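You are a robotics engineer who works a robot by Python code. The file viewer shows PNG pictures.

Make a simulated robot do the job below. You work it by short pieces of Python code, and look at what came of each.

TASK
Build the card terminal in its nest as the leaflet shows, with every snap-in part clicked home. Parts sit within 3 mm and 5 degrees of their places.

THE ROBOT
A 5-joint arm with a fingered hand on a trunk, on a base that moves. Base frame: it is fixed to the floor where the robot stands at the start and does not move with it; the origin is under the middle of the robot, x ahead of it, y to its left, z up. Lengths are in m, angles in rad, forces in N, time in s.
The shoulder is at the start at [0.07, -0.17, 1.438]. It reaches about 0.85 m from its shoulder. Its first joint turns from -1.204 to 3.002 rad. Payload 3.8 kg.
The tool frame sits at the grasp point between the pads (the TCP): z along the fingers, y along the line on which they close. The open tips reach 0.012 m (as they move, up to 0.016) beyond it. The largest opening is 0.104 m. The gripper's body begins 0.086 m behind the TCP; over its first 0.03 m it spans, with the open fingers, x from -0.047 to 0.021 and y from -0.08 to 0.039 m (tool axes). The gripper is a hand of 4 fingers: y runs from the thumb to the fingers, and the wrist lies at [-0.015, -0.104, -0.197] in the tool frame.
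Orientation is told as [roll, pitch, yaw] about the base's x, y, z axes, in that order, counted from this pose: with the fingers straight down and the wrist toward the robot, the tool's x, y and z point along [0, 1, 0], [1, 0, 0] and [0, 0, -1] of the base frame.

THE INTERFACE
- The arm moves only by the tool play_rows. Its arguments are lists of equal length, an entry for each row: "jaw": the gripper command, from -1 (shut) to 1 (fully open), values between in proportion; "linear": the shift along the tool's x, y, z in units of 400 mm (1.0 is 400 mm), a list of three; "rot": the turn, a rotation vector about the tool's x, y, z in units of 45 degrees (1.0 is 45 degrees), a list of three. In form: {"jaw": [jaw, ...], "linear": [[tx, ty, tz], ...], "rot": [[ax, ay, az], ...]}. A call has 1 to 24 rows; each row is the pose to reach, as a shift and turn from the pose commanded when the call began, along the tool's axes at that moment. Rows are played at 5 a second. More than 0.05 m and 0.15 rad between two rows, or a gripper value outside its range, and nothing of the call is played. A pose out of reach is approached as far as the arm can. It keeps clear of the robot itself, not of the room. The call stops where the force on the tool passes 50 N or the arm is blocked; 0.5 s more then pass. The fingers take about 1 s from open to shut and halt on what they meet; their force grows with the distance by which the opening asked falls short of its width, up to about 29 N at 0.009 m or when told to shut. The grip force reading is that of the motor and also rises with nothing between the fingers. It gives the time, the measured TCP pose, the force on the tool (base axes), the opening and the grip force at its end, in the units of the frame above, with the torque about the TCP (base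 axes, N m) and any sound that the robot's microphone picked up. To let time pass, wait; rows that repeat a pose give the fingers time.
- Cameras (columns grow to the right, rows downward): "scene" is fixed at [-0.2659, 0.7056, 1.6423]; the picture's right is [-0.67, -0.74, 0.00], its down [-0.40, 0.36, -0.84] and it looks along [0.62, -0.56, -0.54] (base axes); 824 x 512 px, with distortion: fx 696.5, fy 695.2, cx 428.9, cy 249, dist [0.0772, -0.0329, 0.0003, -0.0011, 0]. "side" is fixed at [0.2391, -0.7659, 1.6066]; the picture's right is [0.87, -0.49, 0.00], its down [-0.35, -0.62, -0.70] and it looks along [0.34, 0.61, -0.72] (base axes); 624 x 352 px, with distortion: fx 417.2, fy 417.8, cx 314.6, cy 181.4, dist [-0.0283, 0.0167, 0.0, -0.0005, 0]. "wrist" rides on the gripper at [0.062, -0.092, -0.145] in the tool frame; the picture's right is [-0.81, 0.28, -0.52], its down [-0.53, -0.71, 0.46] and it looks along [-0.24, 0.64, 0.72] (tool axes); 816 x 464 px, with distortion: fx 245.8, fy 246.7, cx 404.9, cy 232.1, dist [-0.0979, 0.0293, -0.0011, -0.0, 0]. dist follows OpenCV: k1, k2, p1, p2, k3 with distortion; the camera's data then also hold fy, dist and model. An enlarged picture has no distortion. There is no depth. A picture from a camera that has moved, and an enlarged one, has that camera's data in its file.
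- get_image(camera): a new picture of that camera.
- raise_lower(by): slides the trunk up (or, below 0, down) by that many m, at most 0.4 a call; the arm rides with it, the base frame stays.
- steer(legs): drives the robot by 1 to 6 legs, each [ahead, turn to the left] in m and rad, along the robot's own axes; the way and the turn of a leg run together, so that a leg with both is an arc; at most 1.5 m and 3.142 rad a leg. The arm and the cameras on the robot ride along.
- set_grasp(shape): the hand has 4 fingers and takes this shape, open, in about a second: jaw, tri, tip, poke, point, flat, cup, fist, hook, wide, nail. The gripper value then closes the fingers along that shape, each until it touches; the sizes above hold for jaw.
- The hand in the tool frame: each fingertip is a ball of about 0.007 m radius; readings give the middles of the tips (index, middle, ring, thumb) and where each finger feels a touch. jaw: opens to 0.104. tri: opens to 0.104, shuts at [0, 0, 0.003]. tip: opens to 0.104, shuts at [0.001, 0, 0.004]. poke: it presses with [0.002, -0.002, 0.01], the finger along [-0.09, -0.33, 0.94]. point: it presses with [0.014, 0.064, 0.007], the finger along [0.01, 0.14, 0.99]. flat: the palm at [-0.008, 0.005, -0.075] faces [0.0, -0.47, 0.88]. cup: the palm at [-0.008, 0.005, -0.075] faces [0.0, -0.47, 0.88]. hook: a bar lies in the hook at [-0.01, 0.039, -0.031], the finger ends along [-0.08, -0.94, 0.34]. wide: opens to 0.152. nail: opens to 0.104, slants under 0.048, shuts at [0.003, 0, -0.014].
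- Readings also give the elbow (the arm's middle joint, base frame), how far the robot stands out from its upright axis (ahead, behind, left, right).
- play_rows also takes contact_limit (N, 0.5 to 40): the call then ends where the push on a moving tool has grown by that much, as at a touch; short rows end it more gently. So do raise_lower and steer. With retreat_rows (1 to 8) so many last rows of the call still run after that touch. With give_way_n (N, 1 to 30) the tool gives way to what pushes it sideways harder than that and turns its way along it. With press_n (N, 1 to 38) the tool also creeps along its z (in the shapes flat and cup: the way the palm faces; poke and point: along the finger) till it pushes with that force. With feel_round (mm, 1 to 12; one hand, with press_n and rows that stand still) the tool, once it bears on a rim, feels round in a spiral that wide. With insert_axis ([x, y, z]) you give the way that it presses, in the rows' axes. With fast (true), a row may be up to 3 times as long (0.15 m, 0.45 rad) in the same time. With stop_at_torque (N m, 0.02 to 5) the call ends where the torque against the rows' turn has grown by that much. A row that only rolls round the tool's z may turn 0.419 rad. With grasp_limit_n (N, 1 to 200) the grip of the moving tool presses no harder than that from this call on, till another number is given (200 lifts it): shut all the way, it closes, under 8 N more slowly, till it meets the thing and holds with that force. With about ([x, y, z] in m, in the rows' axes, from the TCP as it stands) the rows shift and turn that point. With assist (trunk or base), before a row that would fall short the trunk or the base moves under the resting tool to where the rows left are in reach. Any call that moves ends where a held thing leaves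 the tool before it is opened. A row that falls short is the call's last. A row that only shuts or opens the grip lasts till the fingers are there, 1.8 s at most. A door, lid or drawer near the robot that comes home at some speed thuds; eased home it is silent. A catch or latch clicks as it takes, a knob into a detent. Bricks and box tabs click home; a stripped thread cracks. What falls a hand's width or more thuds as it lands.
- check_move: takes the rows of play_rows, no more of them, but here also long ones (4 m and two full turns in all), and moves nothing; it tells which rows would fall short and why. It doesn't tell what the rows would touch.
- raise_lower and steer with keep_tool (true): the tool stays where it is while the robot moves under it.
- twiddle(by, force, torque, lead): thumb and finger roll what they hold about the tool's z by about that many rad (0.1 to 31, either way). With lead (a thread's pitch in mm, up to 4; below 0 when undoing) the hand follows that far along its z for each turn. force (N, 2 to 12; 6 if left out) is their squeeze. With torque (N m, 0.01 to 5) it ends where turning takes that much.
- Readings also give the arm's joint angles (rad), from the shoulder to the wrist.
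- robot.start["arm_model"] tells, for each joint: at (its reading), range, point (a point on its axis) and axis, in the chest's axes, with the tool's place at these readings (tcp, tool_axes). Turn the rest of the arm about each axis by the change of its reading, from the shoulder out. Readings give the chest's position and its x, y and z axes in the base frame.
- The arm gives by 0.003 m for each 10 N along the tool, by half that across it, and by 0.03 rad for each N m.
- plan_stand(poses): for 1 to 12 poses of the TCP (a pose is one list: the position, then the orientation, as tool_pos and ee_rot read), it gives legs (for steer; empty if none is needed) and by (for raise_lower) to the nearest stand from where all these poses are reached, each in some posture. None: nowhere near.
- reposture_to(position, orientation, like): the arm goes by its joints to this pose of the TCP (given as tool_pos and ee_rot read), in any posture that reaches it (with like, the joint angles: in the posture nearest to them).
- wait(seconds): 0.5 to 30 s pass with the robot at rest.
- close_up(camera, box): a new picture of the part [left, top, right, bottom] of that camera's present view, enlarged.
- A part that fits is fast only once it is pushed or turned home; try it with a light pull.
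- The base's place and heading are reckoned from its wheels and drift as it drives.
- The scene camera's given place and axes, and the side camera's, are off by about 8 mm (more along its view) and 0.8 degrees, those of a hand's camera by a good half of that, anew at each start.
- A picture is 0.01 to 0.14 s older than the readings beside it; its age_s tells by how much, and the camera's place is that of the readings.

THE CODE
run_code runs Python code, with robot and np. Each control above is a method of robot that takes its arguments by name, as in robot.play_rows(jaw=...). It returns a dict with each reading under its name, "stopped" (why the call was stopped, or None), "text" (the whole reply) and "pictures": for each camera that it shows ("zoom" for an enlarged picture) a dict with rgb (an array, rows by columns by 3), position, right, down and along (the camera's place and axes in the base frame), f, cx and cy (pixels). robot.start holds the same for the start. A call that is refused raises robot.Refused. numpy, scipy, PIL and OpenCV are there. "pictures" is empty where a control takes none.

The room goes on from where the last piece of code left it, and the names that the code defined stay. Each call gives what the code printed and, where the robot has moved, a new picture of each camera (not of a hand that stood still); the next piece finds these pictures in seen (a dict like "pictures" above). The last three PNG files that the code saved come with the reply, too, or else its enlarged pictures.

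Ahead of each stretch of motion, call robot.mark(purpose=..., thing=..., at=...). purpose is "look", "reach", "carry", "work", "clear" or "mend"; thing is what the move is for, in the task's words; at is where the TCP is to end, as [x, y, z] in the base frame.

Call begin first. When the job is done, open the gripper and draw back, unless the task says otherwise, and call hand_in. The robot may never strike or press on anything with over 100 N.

Request:
begin()

```text
The code runs in /workdir/runs/start0.
time: 0.0
tool_pos: [0.3452, -0.3553, 1.0207]
ee_rot: [0.0, -0.001, 0.0]
ft_force: [0.9, -0.2, 0.4]
moment: [0.02, -0.02, -0.04]
gripper_width: 0.1034
grip_force: 0.1
shape: jaw
fingertips: [[0.0063, 0.058, 0.0025], [-0.0112, 0.0593, 0.0043], [-0.0286, 0.059, 0.0001], [0.0005, -0.0587, 0.001]]
joint angles: [-0.925, 1.592, 0.0, 2.183, 0.0, -0.613, 1.592]
elbow: [0.0925, -0.5083, 1.4178]
trunk travel left (down, up): [-0.89, 0.05]
robot x, y, heading: [0.0008, -0.0039, -0.001]
stands out: [0.422, 0.272, 0.309, 0.576]
chest position: [0.0003, -0.0009, 1.4362]
chest axes: [[1.0, 0.0, 0.0], [0.0, 1.0, 0.0003], [0.0, -0.0003, 1.0]]
at 0 s; pictures: scene, wrist, side
```

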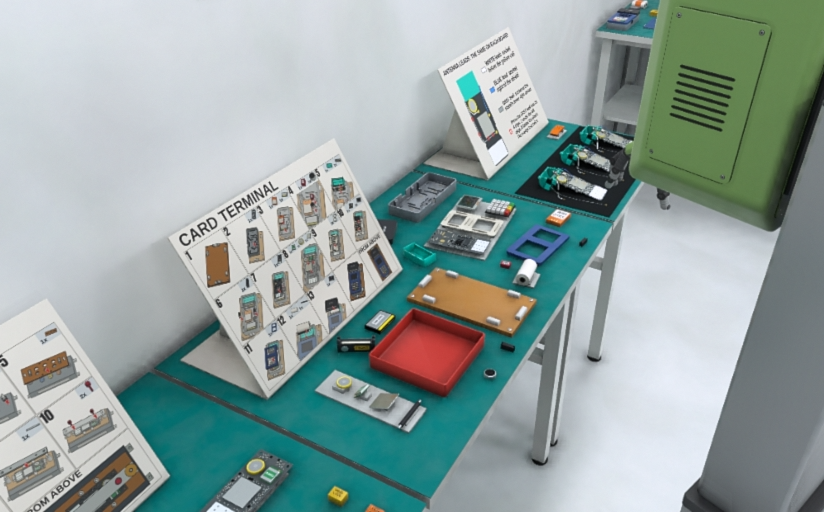

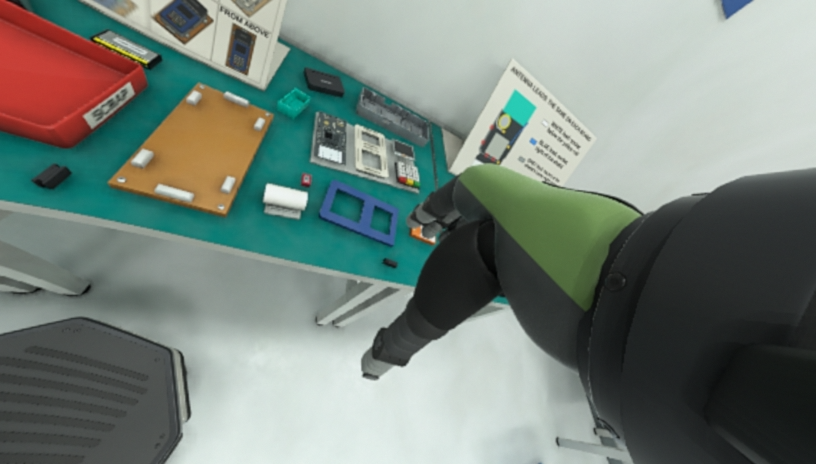

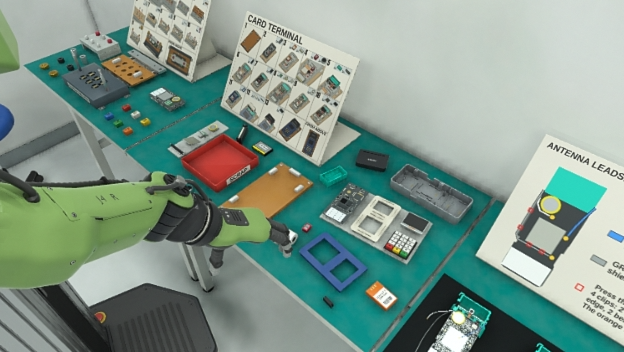

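```python
print(robot.start.keys())
print(robot.start['arm_model'])
r=robot.close_up(camera="scene", box=[160,130,410,400])
print(r['text'])
r=robot.close_up(camera="side", box=[215,5,365,170])
print(r['pictures']['zoom'].keys())
```

```text
dict_keys(['stopped', 'text', 'time', 'tool_pos', 'ee_rot', 'ft_force', 'moment', 'gripper_width', 'grip_force', 'shape', 'fingertips', 'joint angles', 'elbow', 'trunk travel left (down, up)', 'robot x, y, heading', 'stands out', 'chest position', 'chest axes', 'pictures', 'arm_model'])
{'at': [-0.92502, 1.59244, 0.0, 2.18411, 0.0, -0.61331, 1.59244], 'range': [[-1.15192, 2.96706], [-0.40143, 2.56563], [0.0, 0.0], [0.03491, 2.51327], [0.0, 0.0], [-2.00713, 2.00713], [-3.00197, 3.00197]], 'point': [[0.07, -0.1, 0.0001], [0.07, -0.1692, 0.0001], [0.0717, -0.271, 0.0015], [0.0937, -0.5086, -0.019], [0.1481, -0.4807, -0.0923], [0.2411, -0.3698, -0.2196], [0.2742, -0.3698, -0.2636]], 'axis': [[0.0, -1.0, 0.0003], [-0.6019, 0.0002, 0.7986], [0.0, 0.0, 0.0], [0.7984, 0.0218, 0.6017], [0.0, 0.0, 0.0], [0.7984, 0.0218, 0.6017], [0.6019, -0.0001, -0.7986]], 'slides': [False, False, False, False, False, False, False], 'tcp': [0.3455, -0.3548, -0.4169], 'tool_axes': [[-0.0001, 1.0, -0.0002], [1.0, 0.0001, 0.0], [0.0, -0.0002, -1.0]]}
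1.89 times; it has an f, cx and cy of its own
dict_keys(['position', 'right', 'down', 'along', 'f', 'cx', 'cy', 'age_s', 'rgb'])
at 0 s; pictures: 002_zoom.png, 003_zoom.png
```

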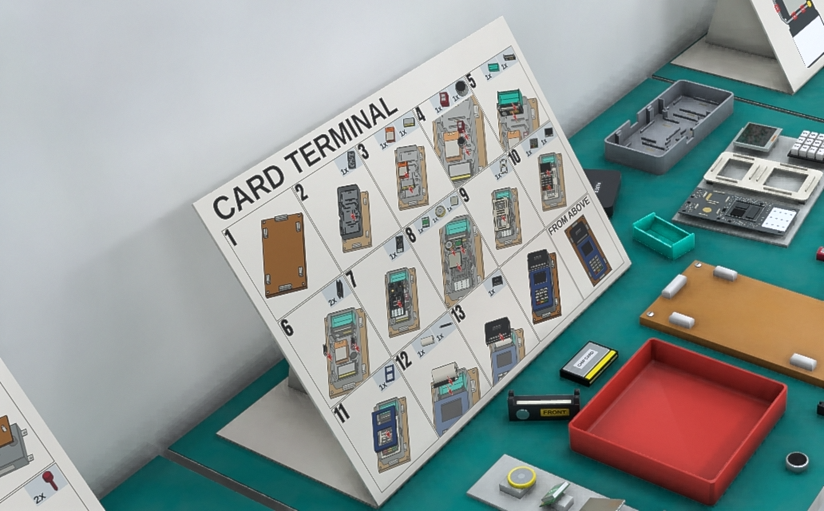

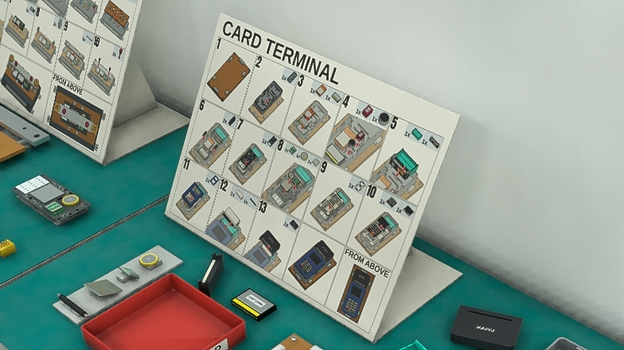

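```python
import cv2, time
from PIL import Image
def P(d):
    return dict(pos=np.array(d['position']),R=np.array([d['right'],d['down'],d['along']]),f=d['f'],cx=d['cx'],cy=d['cy'],fy=d.get('fy',d['f']),dist=d.get('dist',None))
def zoom(cam,box):
    return robot.close_up(camera=cam,box=[int(b) for b in box])['pictures']['zoom']
def save(img,name):
    Image.fromarray(np.ascontiguousarray(img).astype(np.uint8)).save(name)
def ray(d,uv):
    c=P(d); uv=np.array(uv,float).reshape(-1,1,2)
    K=np.array([[c['f'],0,c['cx']],[0,c['fy'],c['cy']],[0,0,1]])
    D=np.array(c['dist'],float) if c['dist'] is not None else np.zeros(5)
    n=cv2.undistortPointsIter(uv,K,D,None,None,(cv2.TERM_CRITERIA_COUNT|cv2.TERM_CRITERIA_EPS,100,1e-10)).reshape(-1,2)
    v=np.c_[n,np.ones(len(n))]@c['R']
    return c['pos'],v/np.linalg.norm(v,axis=1,keepdims=True)
def proj(d,X):
    c=P(d); X=np.array(X,float).reshape(-1,3)
    q=(X-c['pos'])@np.linalg.inv(c['R'])
    x=q[:,0]/q[:,2]; y=q[:,1]/q[:,2]
    if c['dist'] is not None:
        k1,k2,p1,p2,k3=c['dist']; r2=x*x+y*y; k=1+k1*r2+k2*r2**2+k3*r2**3
        x,y=x*k+2*p1*x*y+p2*(r2+2*x*x), y*k+p1*(r2+2*y*y)+2*p2*x*y
    uv=np.c_[c['f']*x+c['cx'],c['fy']*y+c['cy']]
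    uv[q[:,2]<=0]=-1e5
    return uv
def onz(d,uv,z):
    o,v=ray(d,uv); t=(z-o[2])/v[:,2]; return o+v*t[:,None]
def tri(obs):
    A=np.zeros((3,3));b=np.zeros(3);L=[]
    for d,uv in obs:
        o,v=ray(d,uv);v=v[0];M=np.eye(3)-np.outer(v,v);A+=M;b+=M@o;L.append((o,M))
    X=np.linalg.solve(A,b)
    return X,[float(np.linalg.norm(M@(X-o))) for o,M in L]
S0=robot.start['pictures']
for k in S0: print(k,{a:b for a,b in S0[k].items() if a!='rgb'})
for name,a,b in [('TL',(168,237),(247,11)),('TR',(334,139),(360,57)),('BR',(403,269),(319,166)),('BL',(268,397),(220,104))]:
    print(name,tri([(S0['scene'],a),(S0['side'],b)]))
z=zoom('scene',[260,150,397,235]); print({a:b for a,b in z.items() if a!='rgb'}, z['rgb'].shape)
save(z['rgb'],'a.png')
z=zoom('side',[270,55,374,113]); print({a:b for a,b in z.items() if a!='rgb'}, z['rgb'].shape)
save(z['rgb'],'b.png')
```

```text
scene {'position': array([-0.2659,  0.7056,  1.6423]), 'right': array([-0.6695, -0.7428,  0.    ]), 'down': array([-0.4023,  0.3626, -0.8406]), 'along': array([ 0.6244, -0.5628, -0.5416]), 'f': 696.5, 'cx': 428.9, 'cy': 249.0, 'fy': 695.2, 'dist': array([ 0.0772, -0.0329,  0.0003, -0.0011,  0.    ]), 'model': 'radial', 'age_s': 0.05}
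wrist {'position': array([ 0.2515, -0.2941,  1.166 ]), 'right': array([ 0.2749, -0.8109,  0.5166]), 'down': array([-0.7136, -0.5322, -0.4557]), 'along': array([ 0.6444, -0.2433, -0.725 ]), 'f': 245.8, 'cx': 404.9, 'cy': 232.1, 'fy': 246.7, 'dist': array([-0.0979,  0.0293, -0.0011, -0.    ,  0.    ]), 'model': 'radial', 'age_s': 0.033}
side {'position': array([ 0.2391, -0.7659,  1.6066]), 'right': array([ 0.8734, -0.487 ,  0.    ]), 'down': array([-0.3485, -0.625 , -0.6985]), 'along': array([ 0.3402,  0.61  , -0.7156]), 'f': 417.2, 'cx': 314.6, 'cy': 181.4, 'fy': 417.8, 'dist': array([-0.0283,  0.0167,  0.    , -0.0005,  0.    ]), 'model': 'radial', 'age_s': 0.027}
TL (array([0.65960729, 0.3949095 , 1.0828852 ]), [0.003919286720347065, 0.003919286720347156])
TR (array([ 0.79418497, -0.00123824,  1.08525899]), [0.00017662696384486914, 0.0001766269638446618])
BR (array([ 0.65237954, -0.05210547,  0.82451993]), [0.002415597448163698, 0.0024155974481639398])
BL (array([0.51545835, 0.34792208, 0.82826465]), [0.0021504527963412596, 0.0021504527963413116])
{'position': array([-0.2659,  0.7056,  1.6423]), 'right': array([-0.6695, -0.7428,  0.    ]), 'down': array([-0.4023,  0.3626, -0.8406]), 'along': array([ 0.6244, -0.5628, -0.5416]), 'f': 4186.0, 'cx': 1012.3, 'cy': 595.1, 'age_s': 0.05} (511, 824, 3)
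{'position': array([ 0.2391, -0.7659,  1.6066]), 'right': array([ 0.8734, -0.487 ,  0.    ]), 'down': array([-0.3485, -0.625 , -0.6985]), 'along': array([ 0.3402,  0.61  , -0.7156]), 'f': 2494.0, 'cx': 267.3, 'cy': 757.7, 'age_s': 0.027} (350, 624, 3)
at 0 s; pictures: a.png, b.png
```

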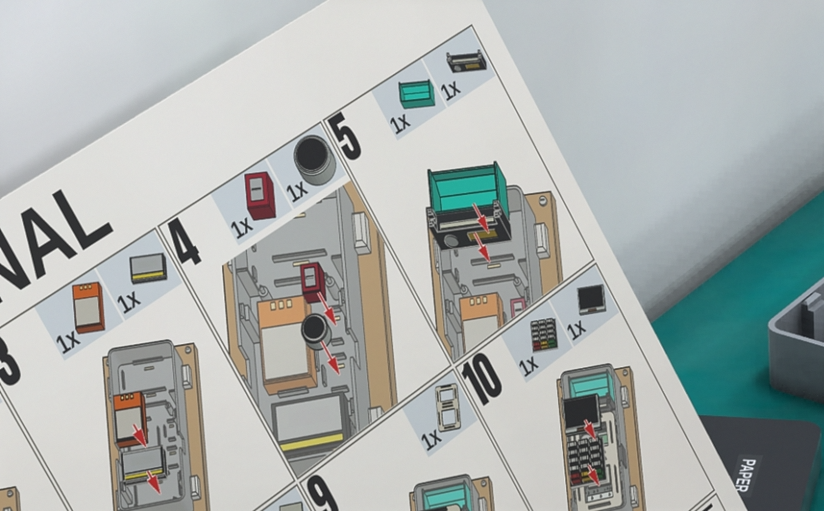

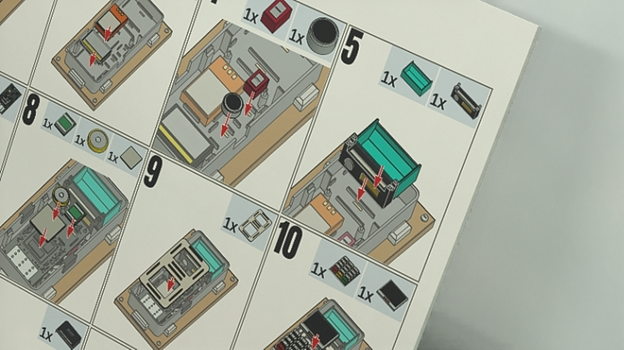

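```python
def mosaic(cam, box, S=6):
    W,H={'scene':(824,512),'side':(624,352),'wrist':(816,464)}[cam]
    w,h=W/S,H/S
    tiles=[]
    xs=np.arange(box[0],box[2]-w*0.85+w*0.85,w*0.85); ys=np.arange(box[1],box[3],h*0.85)
    nx=max(1,int(np.ceil((box[2]-box[0]-w)/(w*0.85)))+1); ny=max(1,int(np.ceil((box[3]-box[1]-h)/(h*0.85)))+1)
    for y in np.linspace(box[1],max(box[1],box[3]-h),ny):
        for x in np.linspace(box[0],max(box[0],box[2]-w),nx):
            x=min(x,W-w);y=min(y,H-h)
            tiles.append(zoom(cam,[x,y,x+w,y+h]))
    t=tiles[0]; f=t['f']
    x0=min(-t['cx']/t['f'] for t in tiles); y0=min(-t['cy']/t['f'] for t in tiles)
    x1=max((t['rgb'].shape[1]-t['cx'])/t['f'] for t in tiles); y1=max((t['rgb'].shape[0]-t['cy'])/t['f'] for t in tiles)
    Wm,Hm=int((x1-x0)*f),int((y1-y0)*f)
    acc=np.zeros((Hm,Wm,3),np.float32); ws=np.zeros((Hm,Wm),np.float32)
    for t in tiles:
        s=f/t['f']; M=np.array([[s,0,-x0*f-s*t['cx']],[0,s,-y0*f-s*t['cy']]])
        hh,ww=t['rgb'].shape[:2]
        wt=np.minimum.outer(np.minimum(np.arange(hh)+1,hh-np.arange(hh)),np.minimum(np.arange(ww)+1,ww-np.arange(ww))).astype(np.float32)**2
        a=cv2.warpAffine(t['rgb'].astype(np.float32),M,(Wm,Hm),flags=cv2.INTER_CUBIC,borderMode=cv2.BORDER_REPLICATE); b=cv2.warpAffine(wt,M,(Wm,Hm))
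        acc+=a*b[...,None]; ws+=b
    t=tiles[0]
    return dict(position=t['position'],right=t['right'],down=t['down'],along=t['along'],f=f,cx=-x0*f,cy=-y0*f,rgb=np.clip(acc/np.maximum(ws,1e-6)[...,None],0,255).astype(np.uint8))
t0=time.time()
MS=mosaic('scene',[160,110,640,440]); print(MS['rgb'].shape,time.time()-t0)
MD=mosaic('side',[155,5,490,325]); print(MD['rgb'].shape,time.time()-t0)
def rect(d,O,U,V,W,H):
    g=np.stack(np.meshgrid(np.arange(W),np.arange(H)),-1).reshape(-1,2)
    X=np.array(O)+g[:,:1]*np.array(U)+g[:,1:]*np.array(V)
    uv=proj(d,X).reshape(H,W,2).astype(np.float32)
    return cv2.remap(d['rgb'],uv[...,0],uv[...,1],cv2.INTER_CUBIC)
TL=np.array([0.6596,0.3949,1.0829]);TR=np.array([0.7942,-0.0012,1.0853]);BL=np.array([0.5155,0.3479,0.8283])
LS=rect(MS,TL,(TR-TL)/2800,(BL-TL)/2000,2800,2000)
LD=rect(MD,TL,(TR-TL)/2800,(BL-TL)/2000,2800,2000)
save(cv2.resize(LS,(1400,1000),interpolation=cv2.INTER_AREA),'a.png');save(cv2.resize(LD,(1400,1000),interpolation=cv2.INTER_AREA),'b.png')
```

```text
(1977, 2870, 3) 38.297417640686035
(1914, 2012, 3) 73.5277259349823
at 0 s; pictures: a.png, b.png
```

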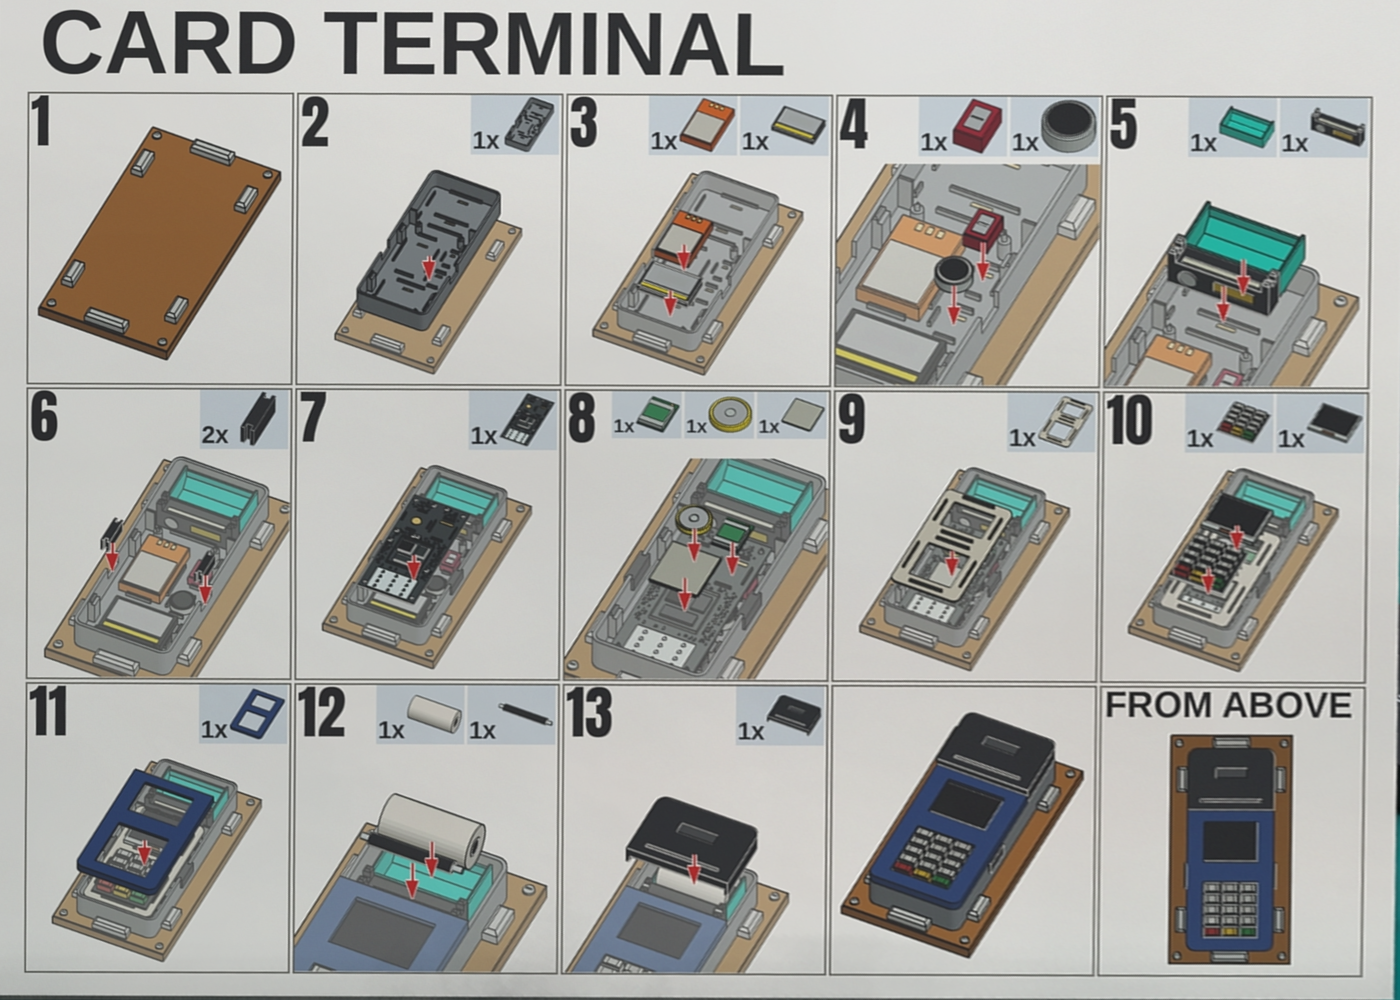

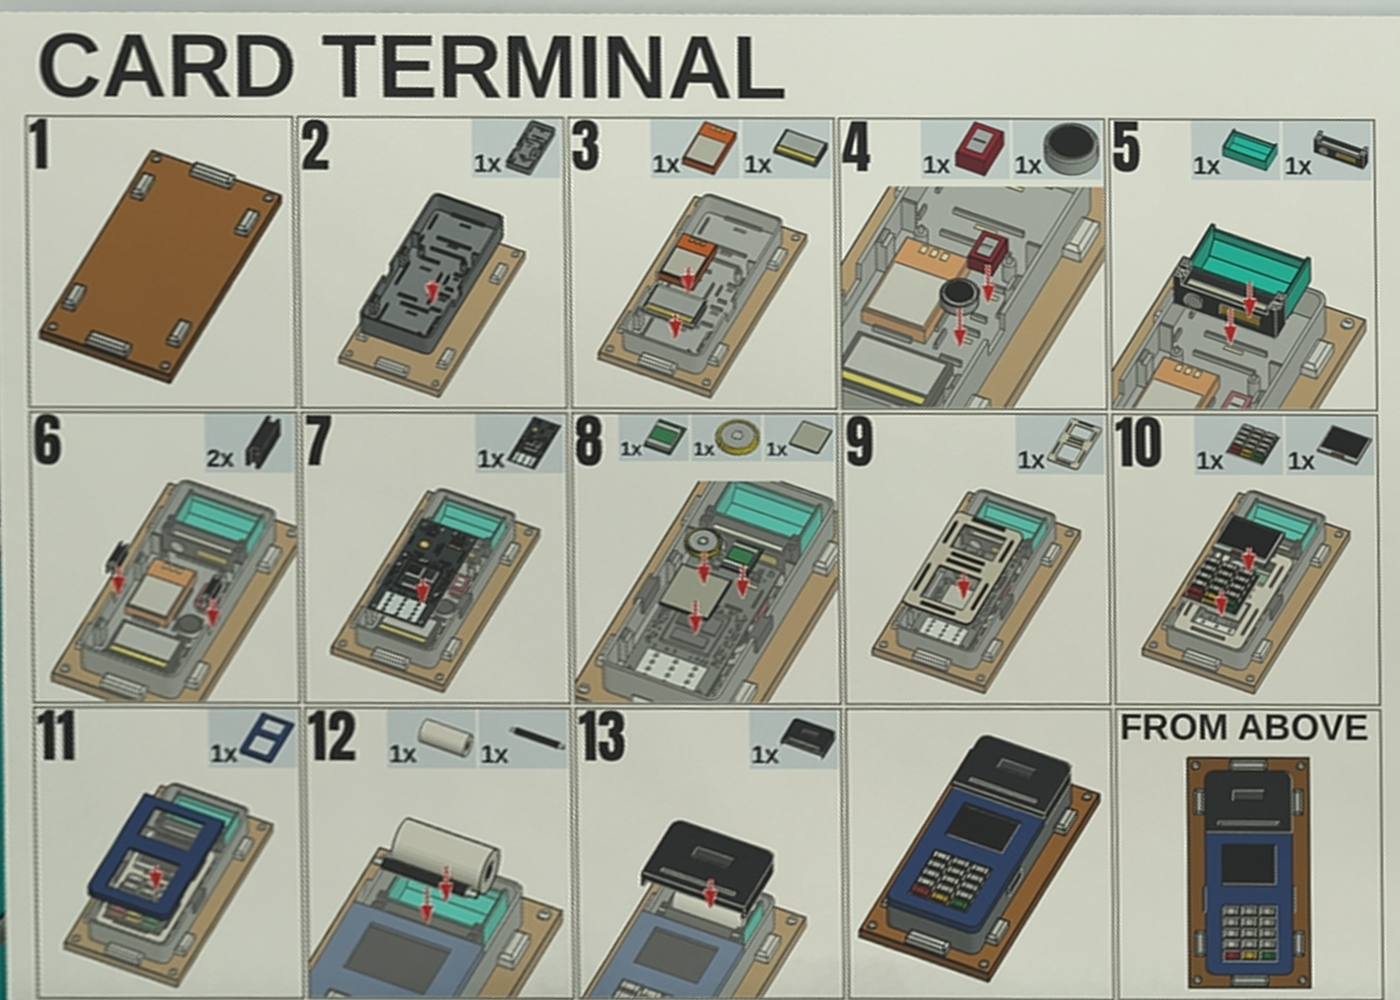

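```python
def cell(n,L=None,s=1.6):
    L=LS if L is None else L
    i=(n-1)%5;j=(n-1)//5
    x=int(52+i*537);y=int(185+j*590)
    return cv2.resize(L[y:y+590,x:x+540],None,fx=s,fy=s,interpolation=cv2.INTER_CUBIC)
save(np.hstack([cell(2),cell(3)]),'a.png');save(np.hstack([cell(4),cell(5)]),'b.png');save(np.hstack([cell(6),cell(7)]),'c.png')
```

```text
at 0 s; pictures: a.png, b.png, c.png
```

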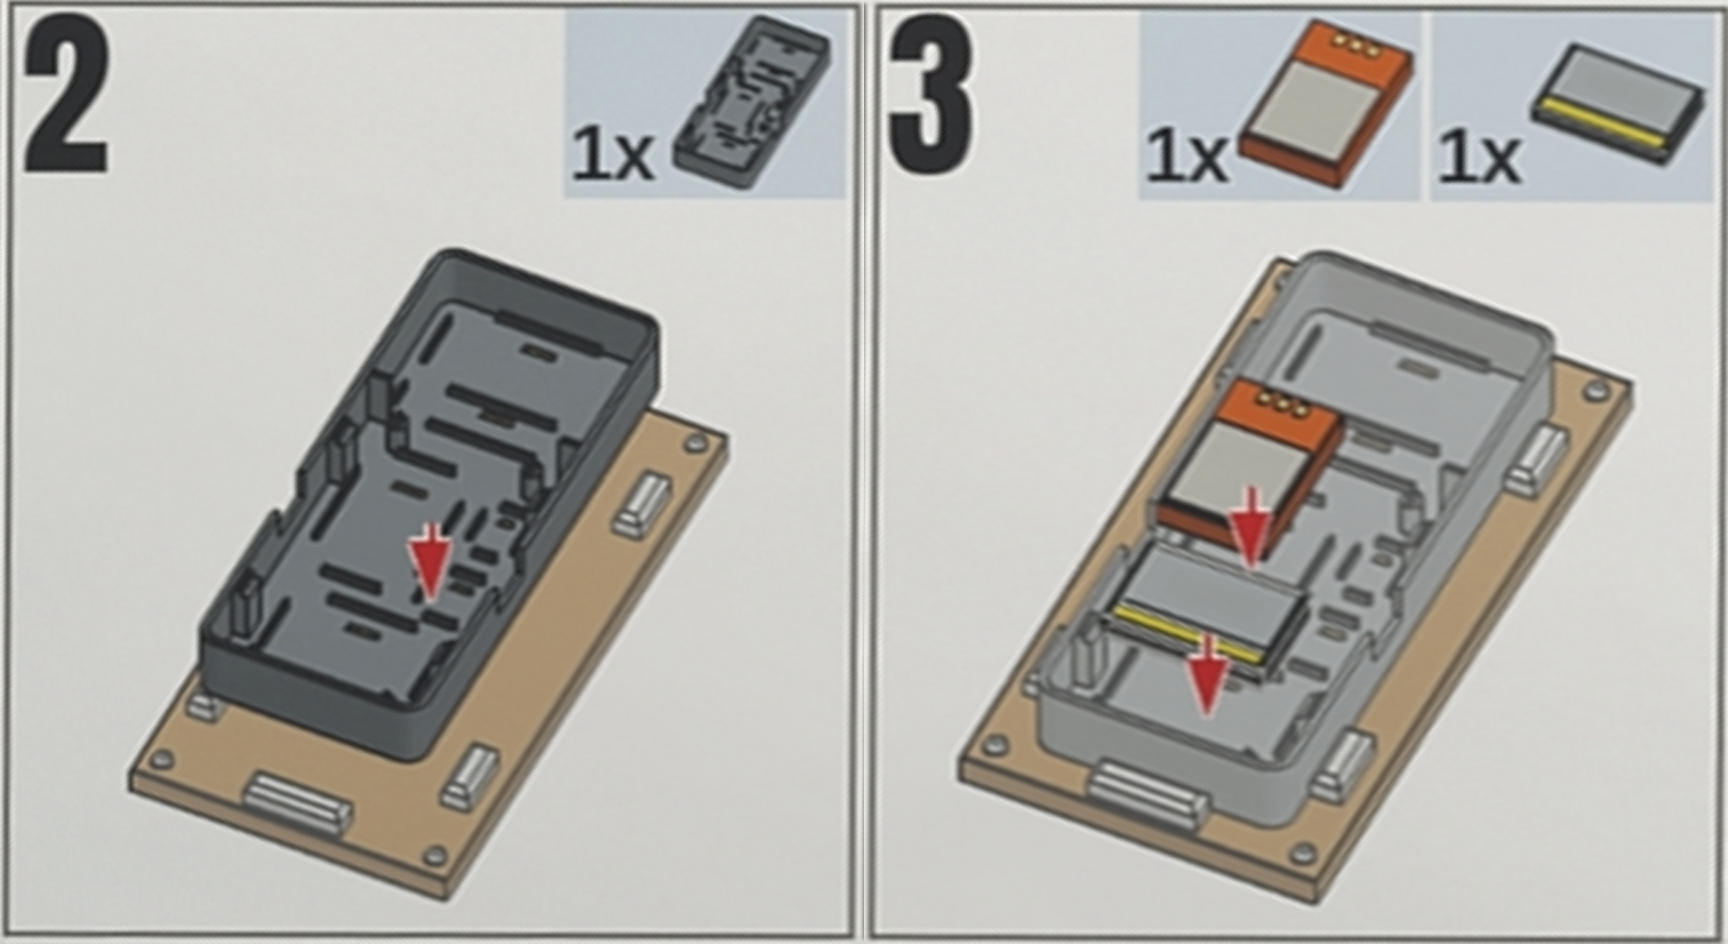

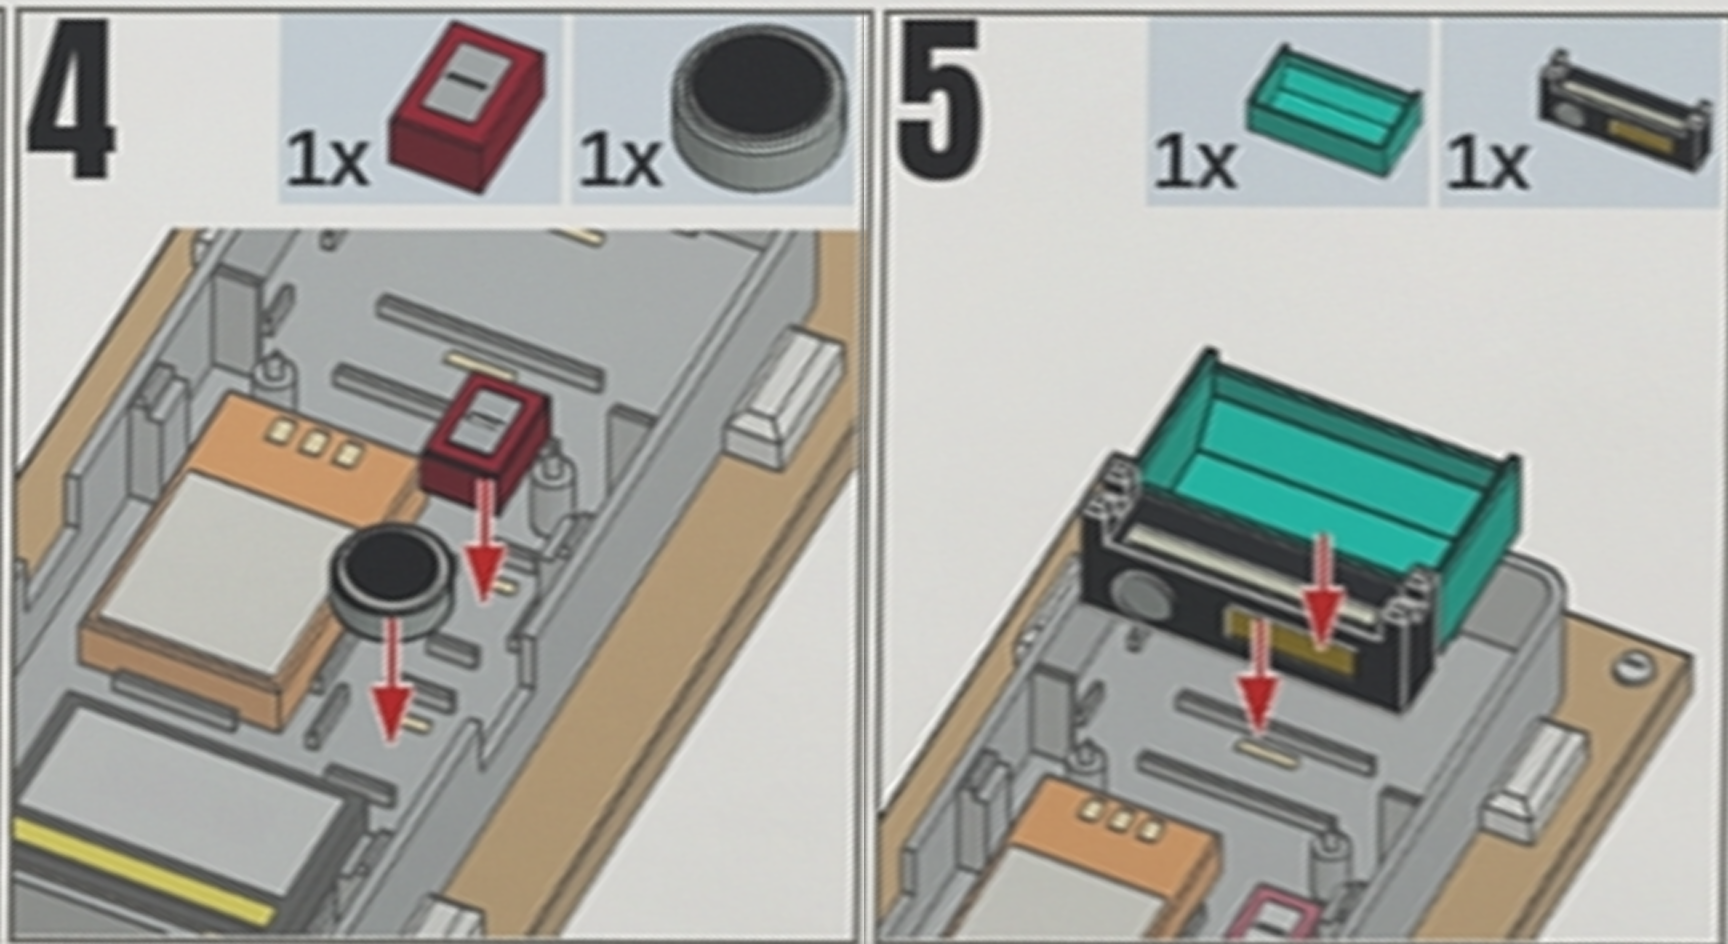

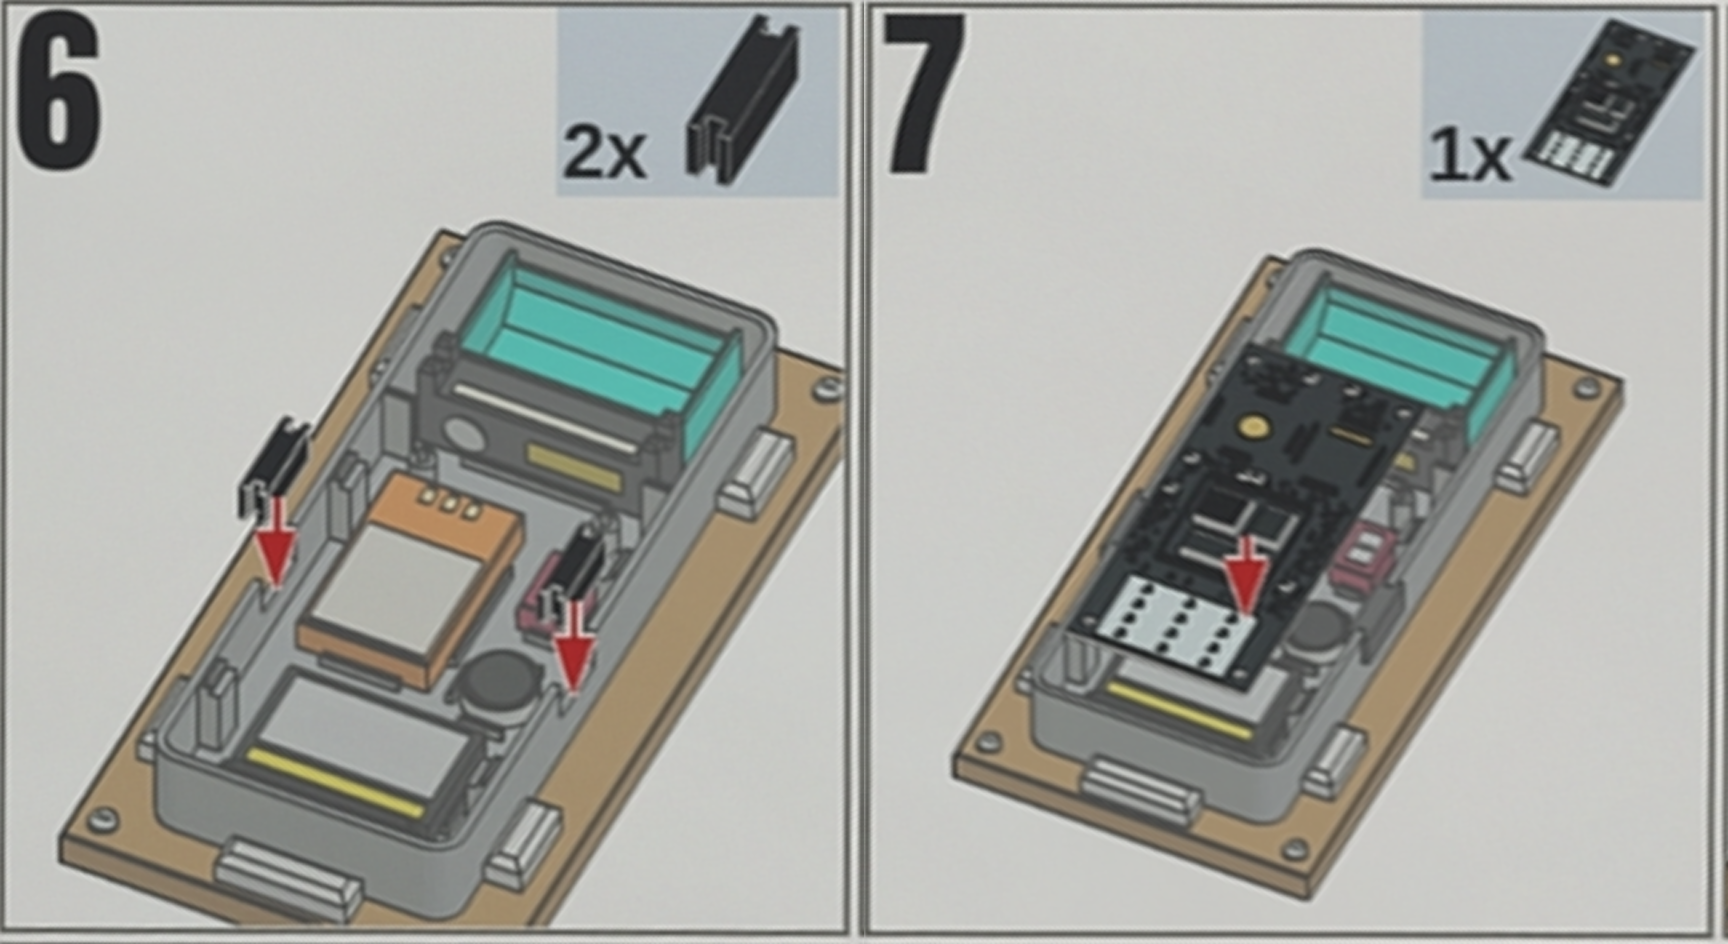

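```python
save(np.hstack([cell(8),cell(9)]),'a.png');save(np.hstack([cell(10),cell(11)]),'b.png');save(np.hstack([cell(12),cell(13)]),'c.png')
```

```text
at 0 s; pictures: a.png, b.png, c.png
```

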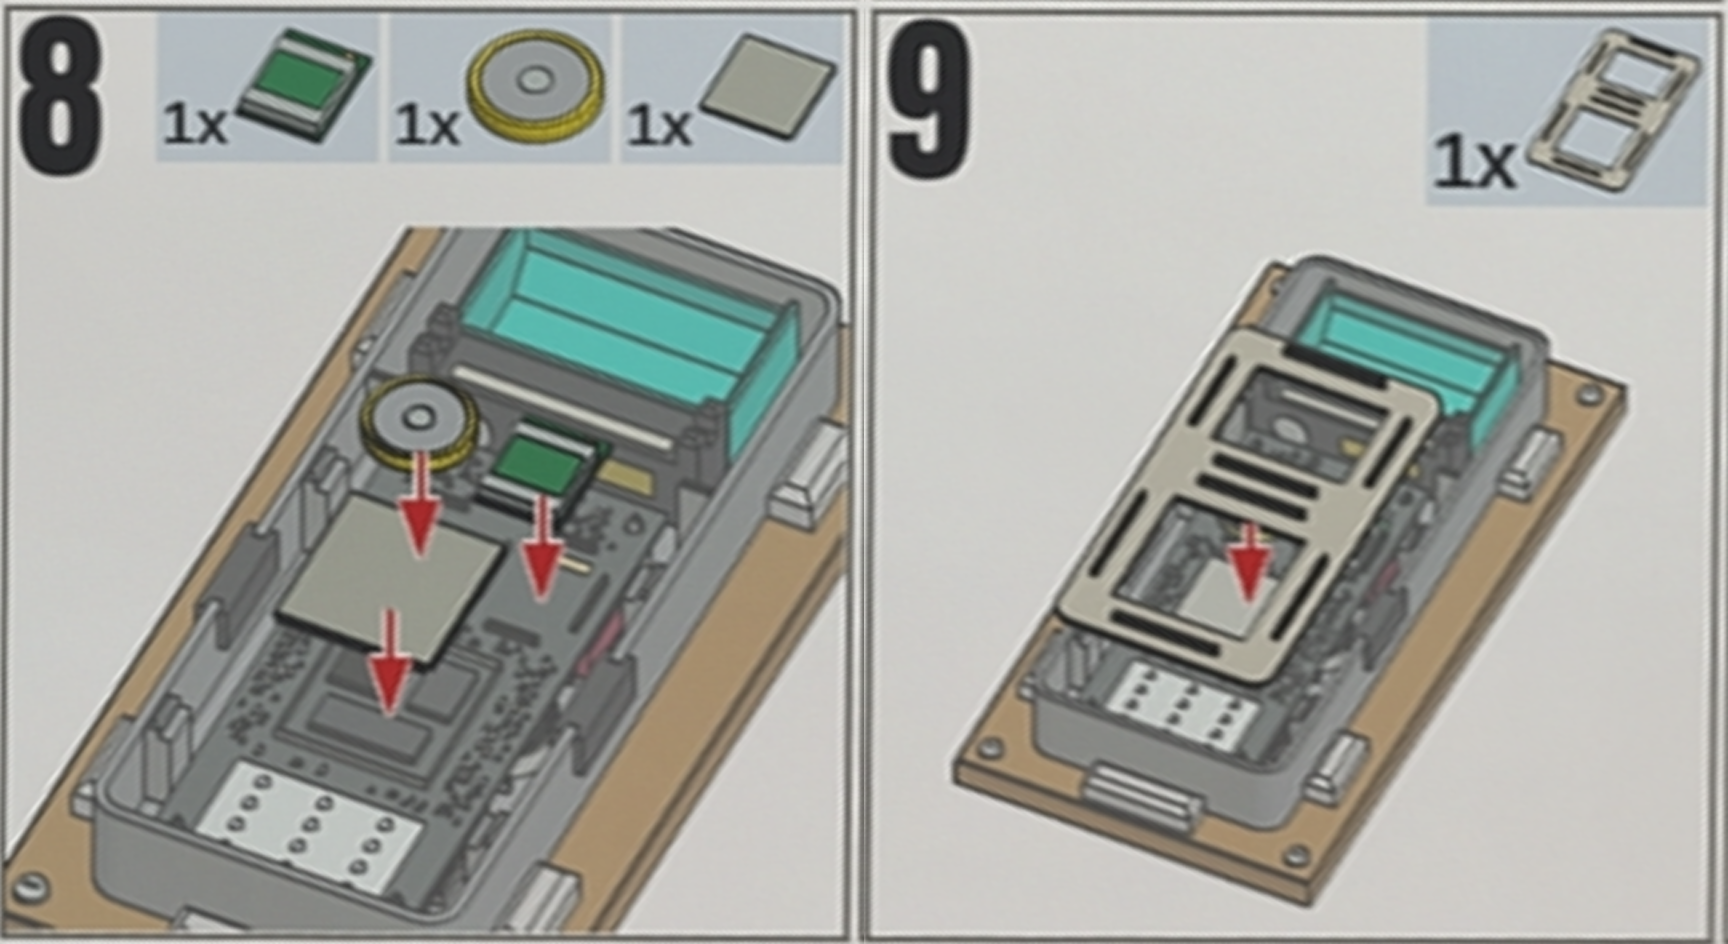

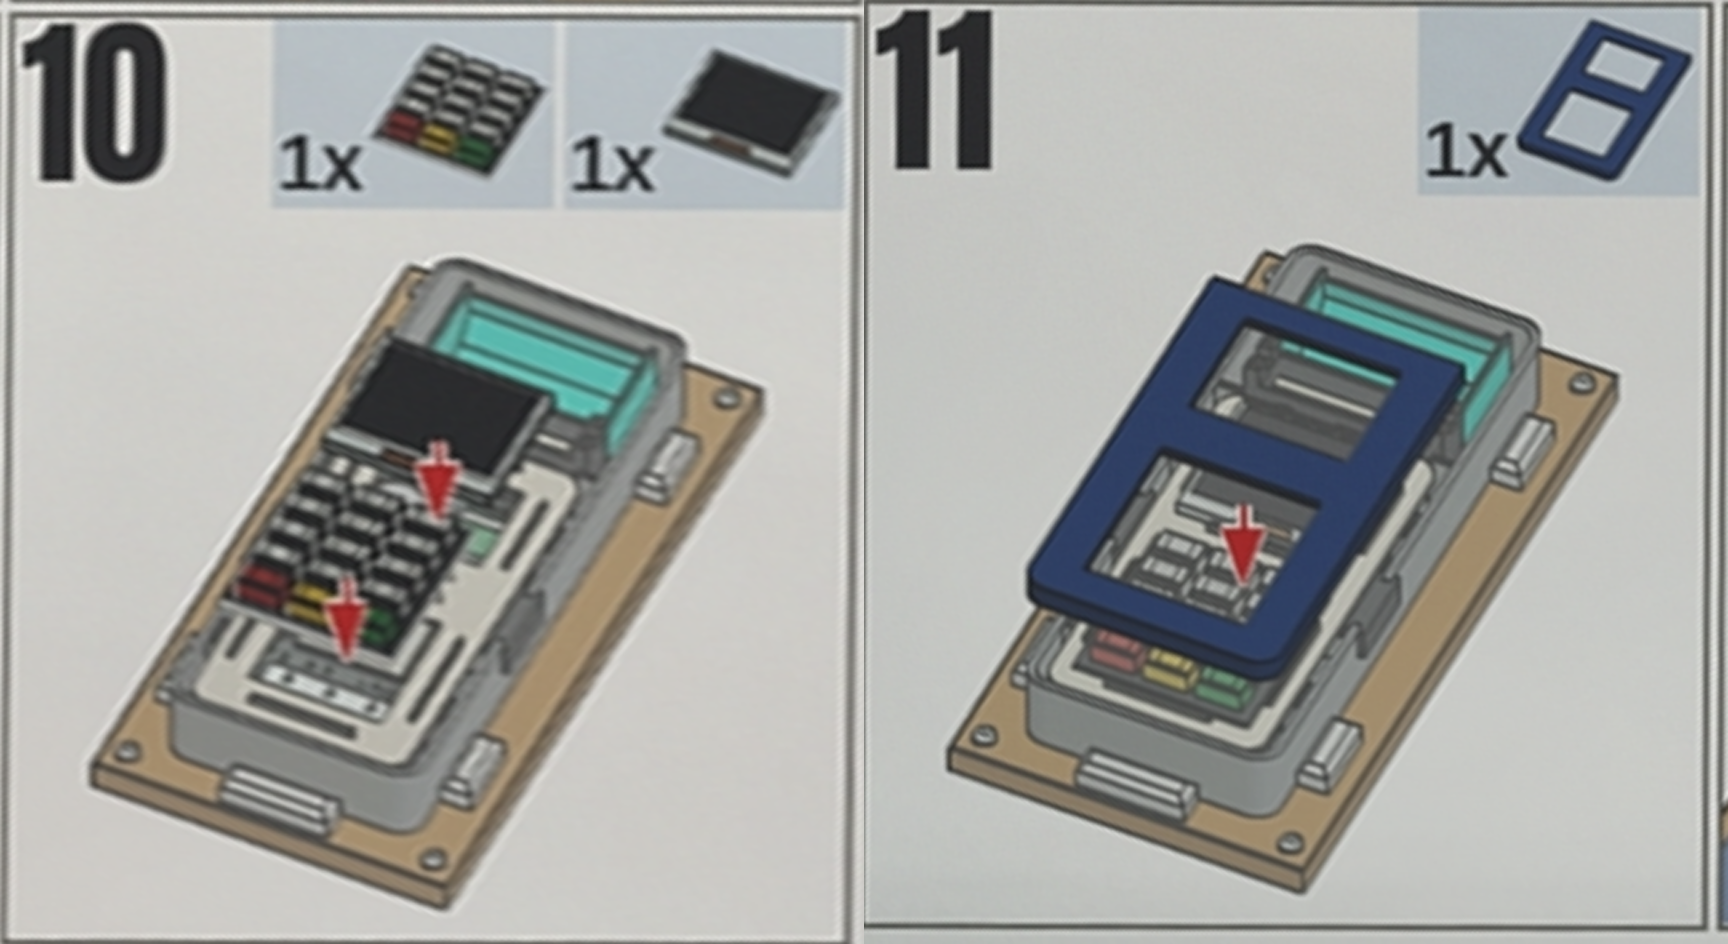

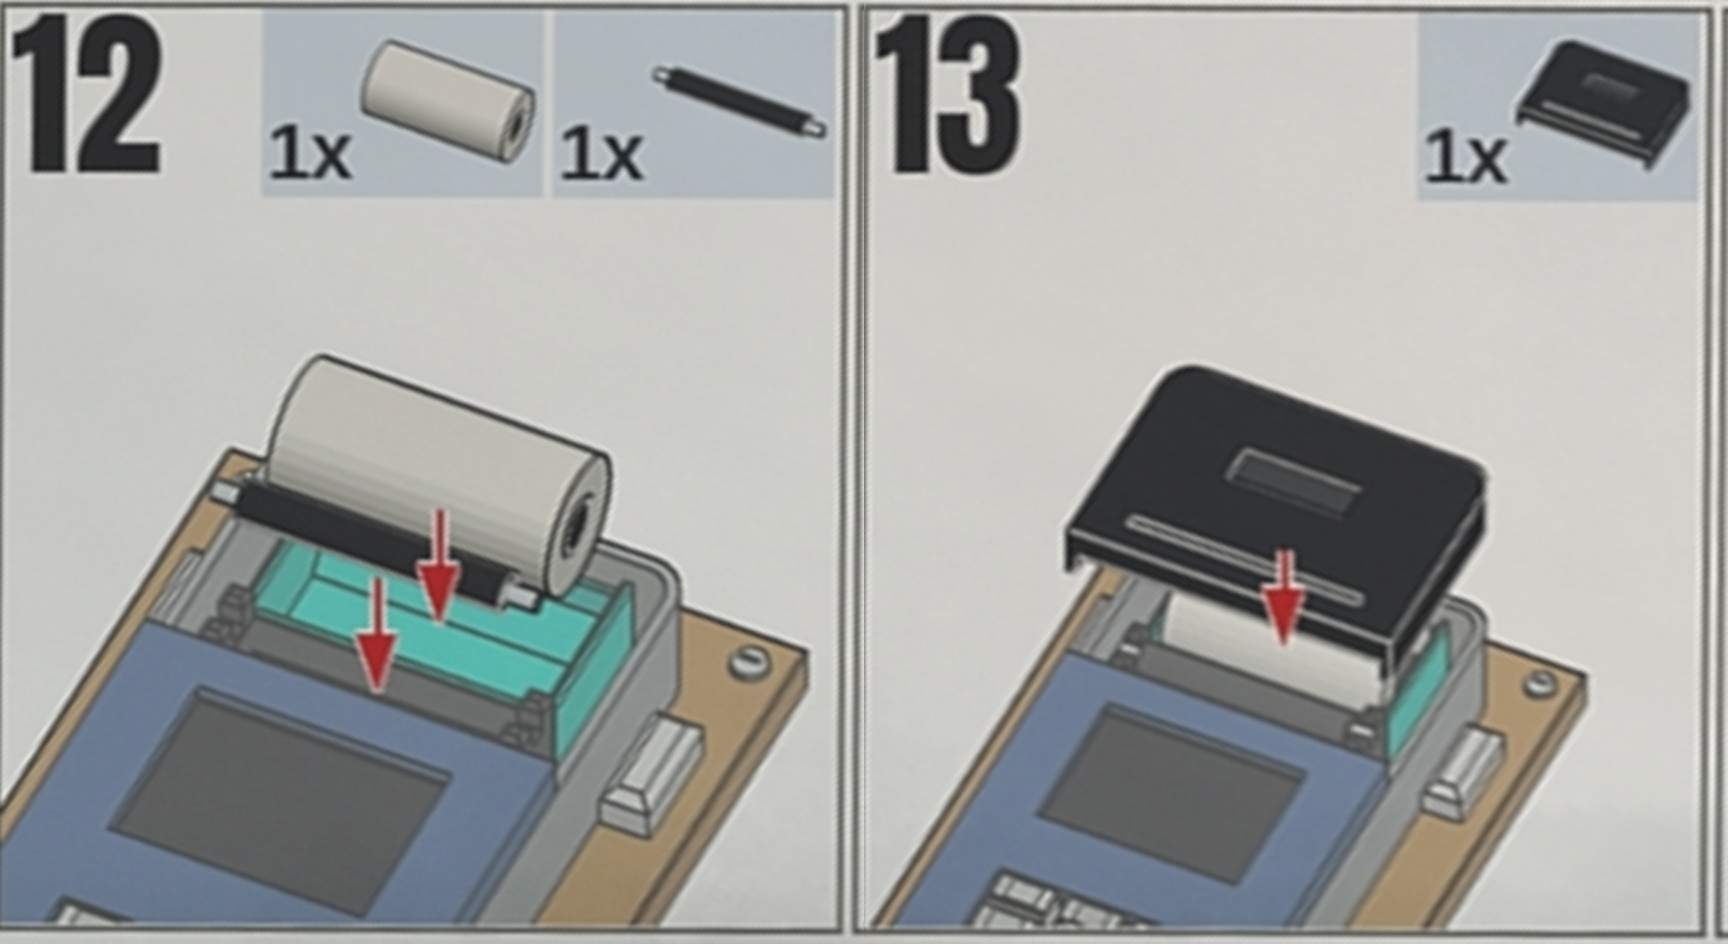

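```python
save(np.hstack([cell(14),cell(15)]),'a.png');save(MS['rgb'][250:1300,1200:2700],'b.png');save(MS['rgb'][950:1977,850:2350],'c.png')
```

```text
at 0 s; pictures: a.png, b.png, c.png
```

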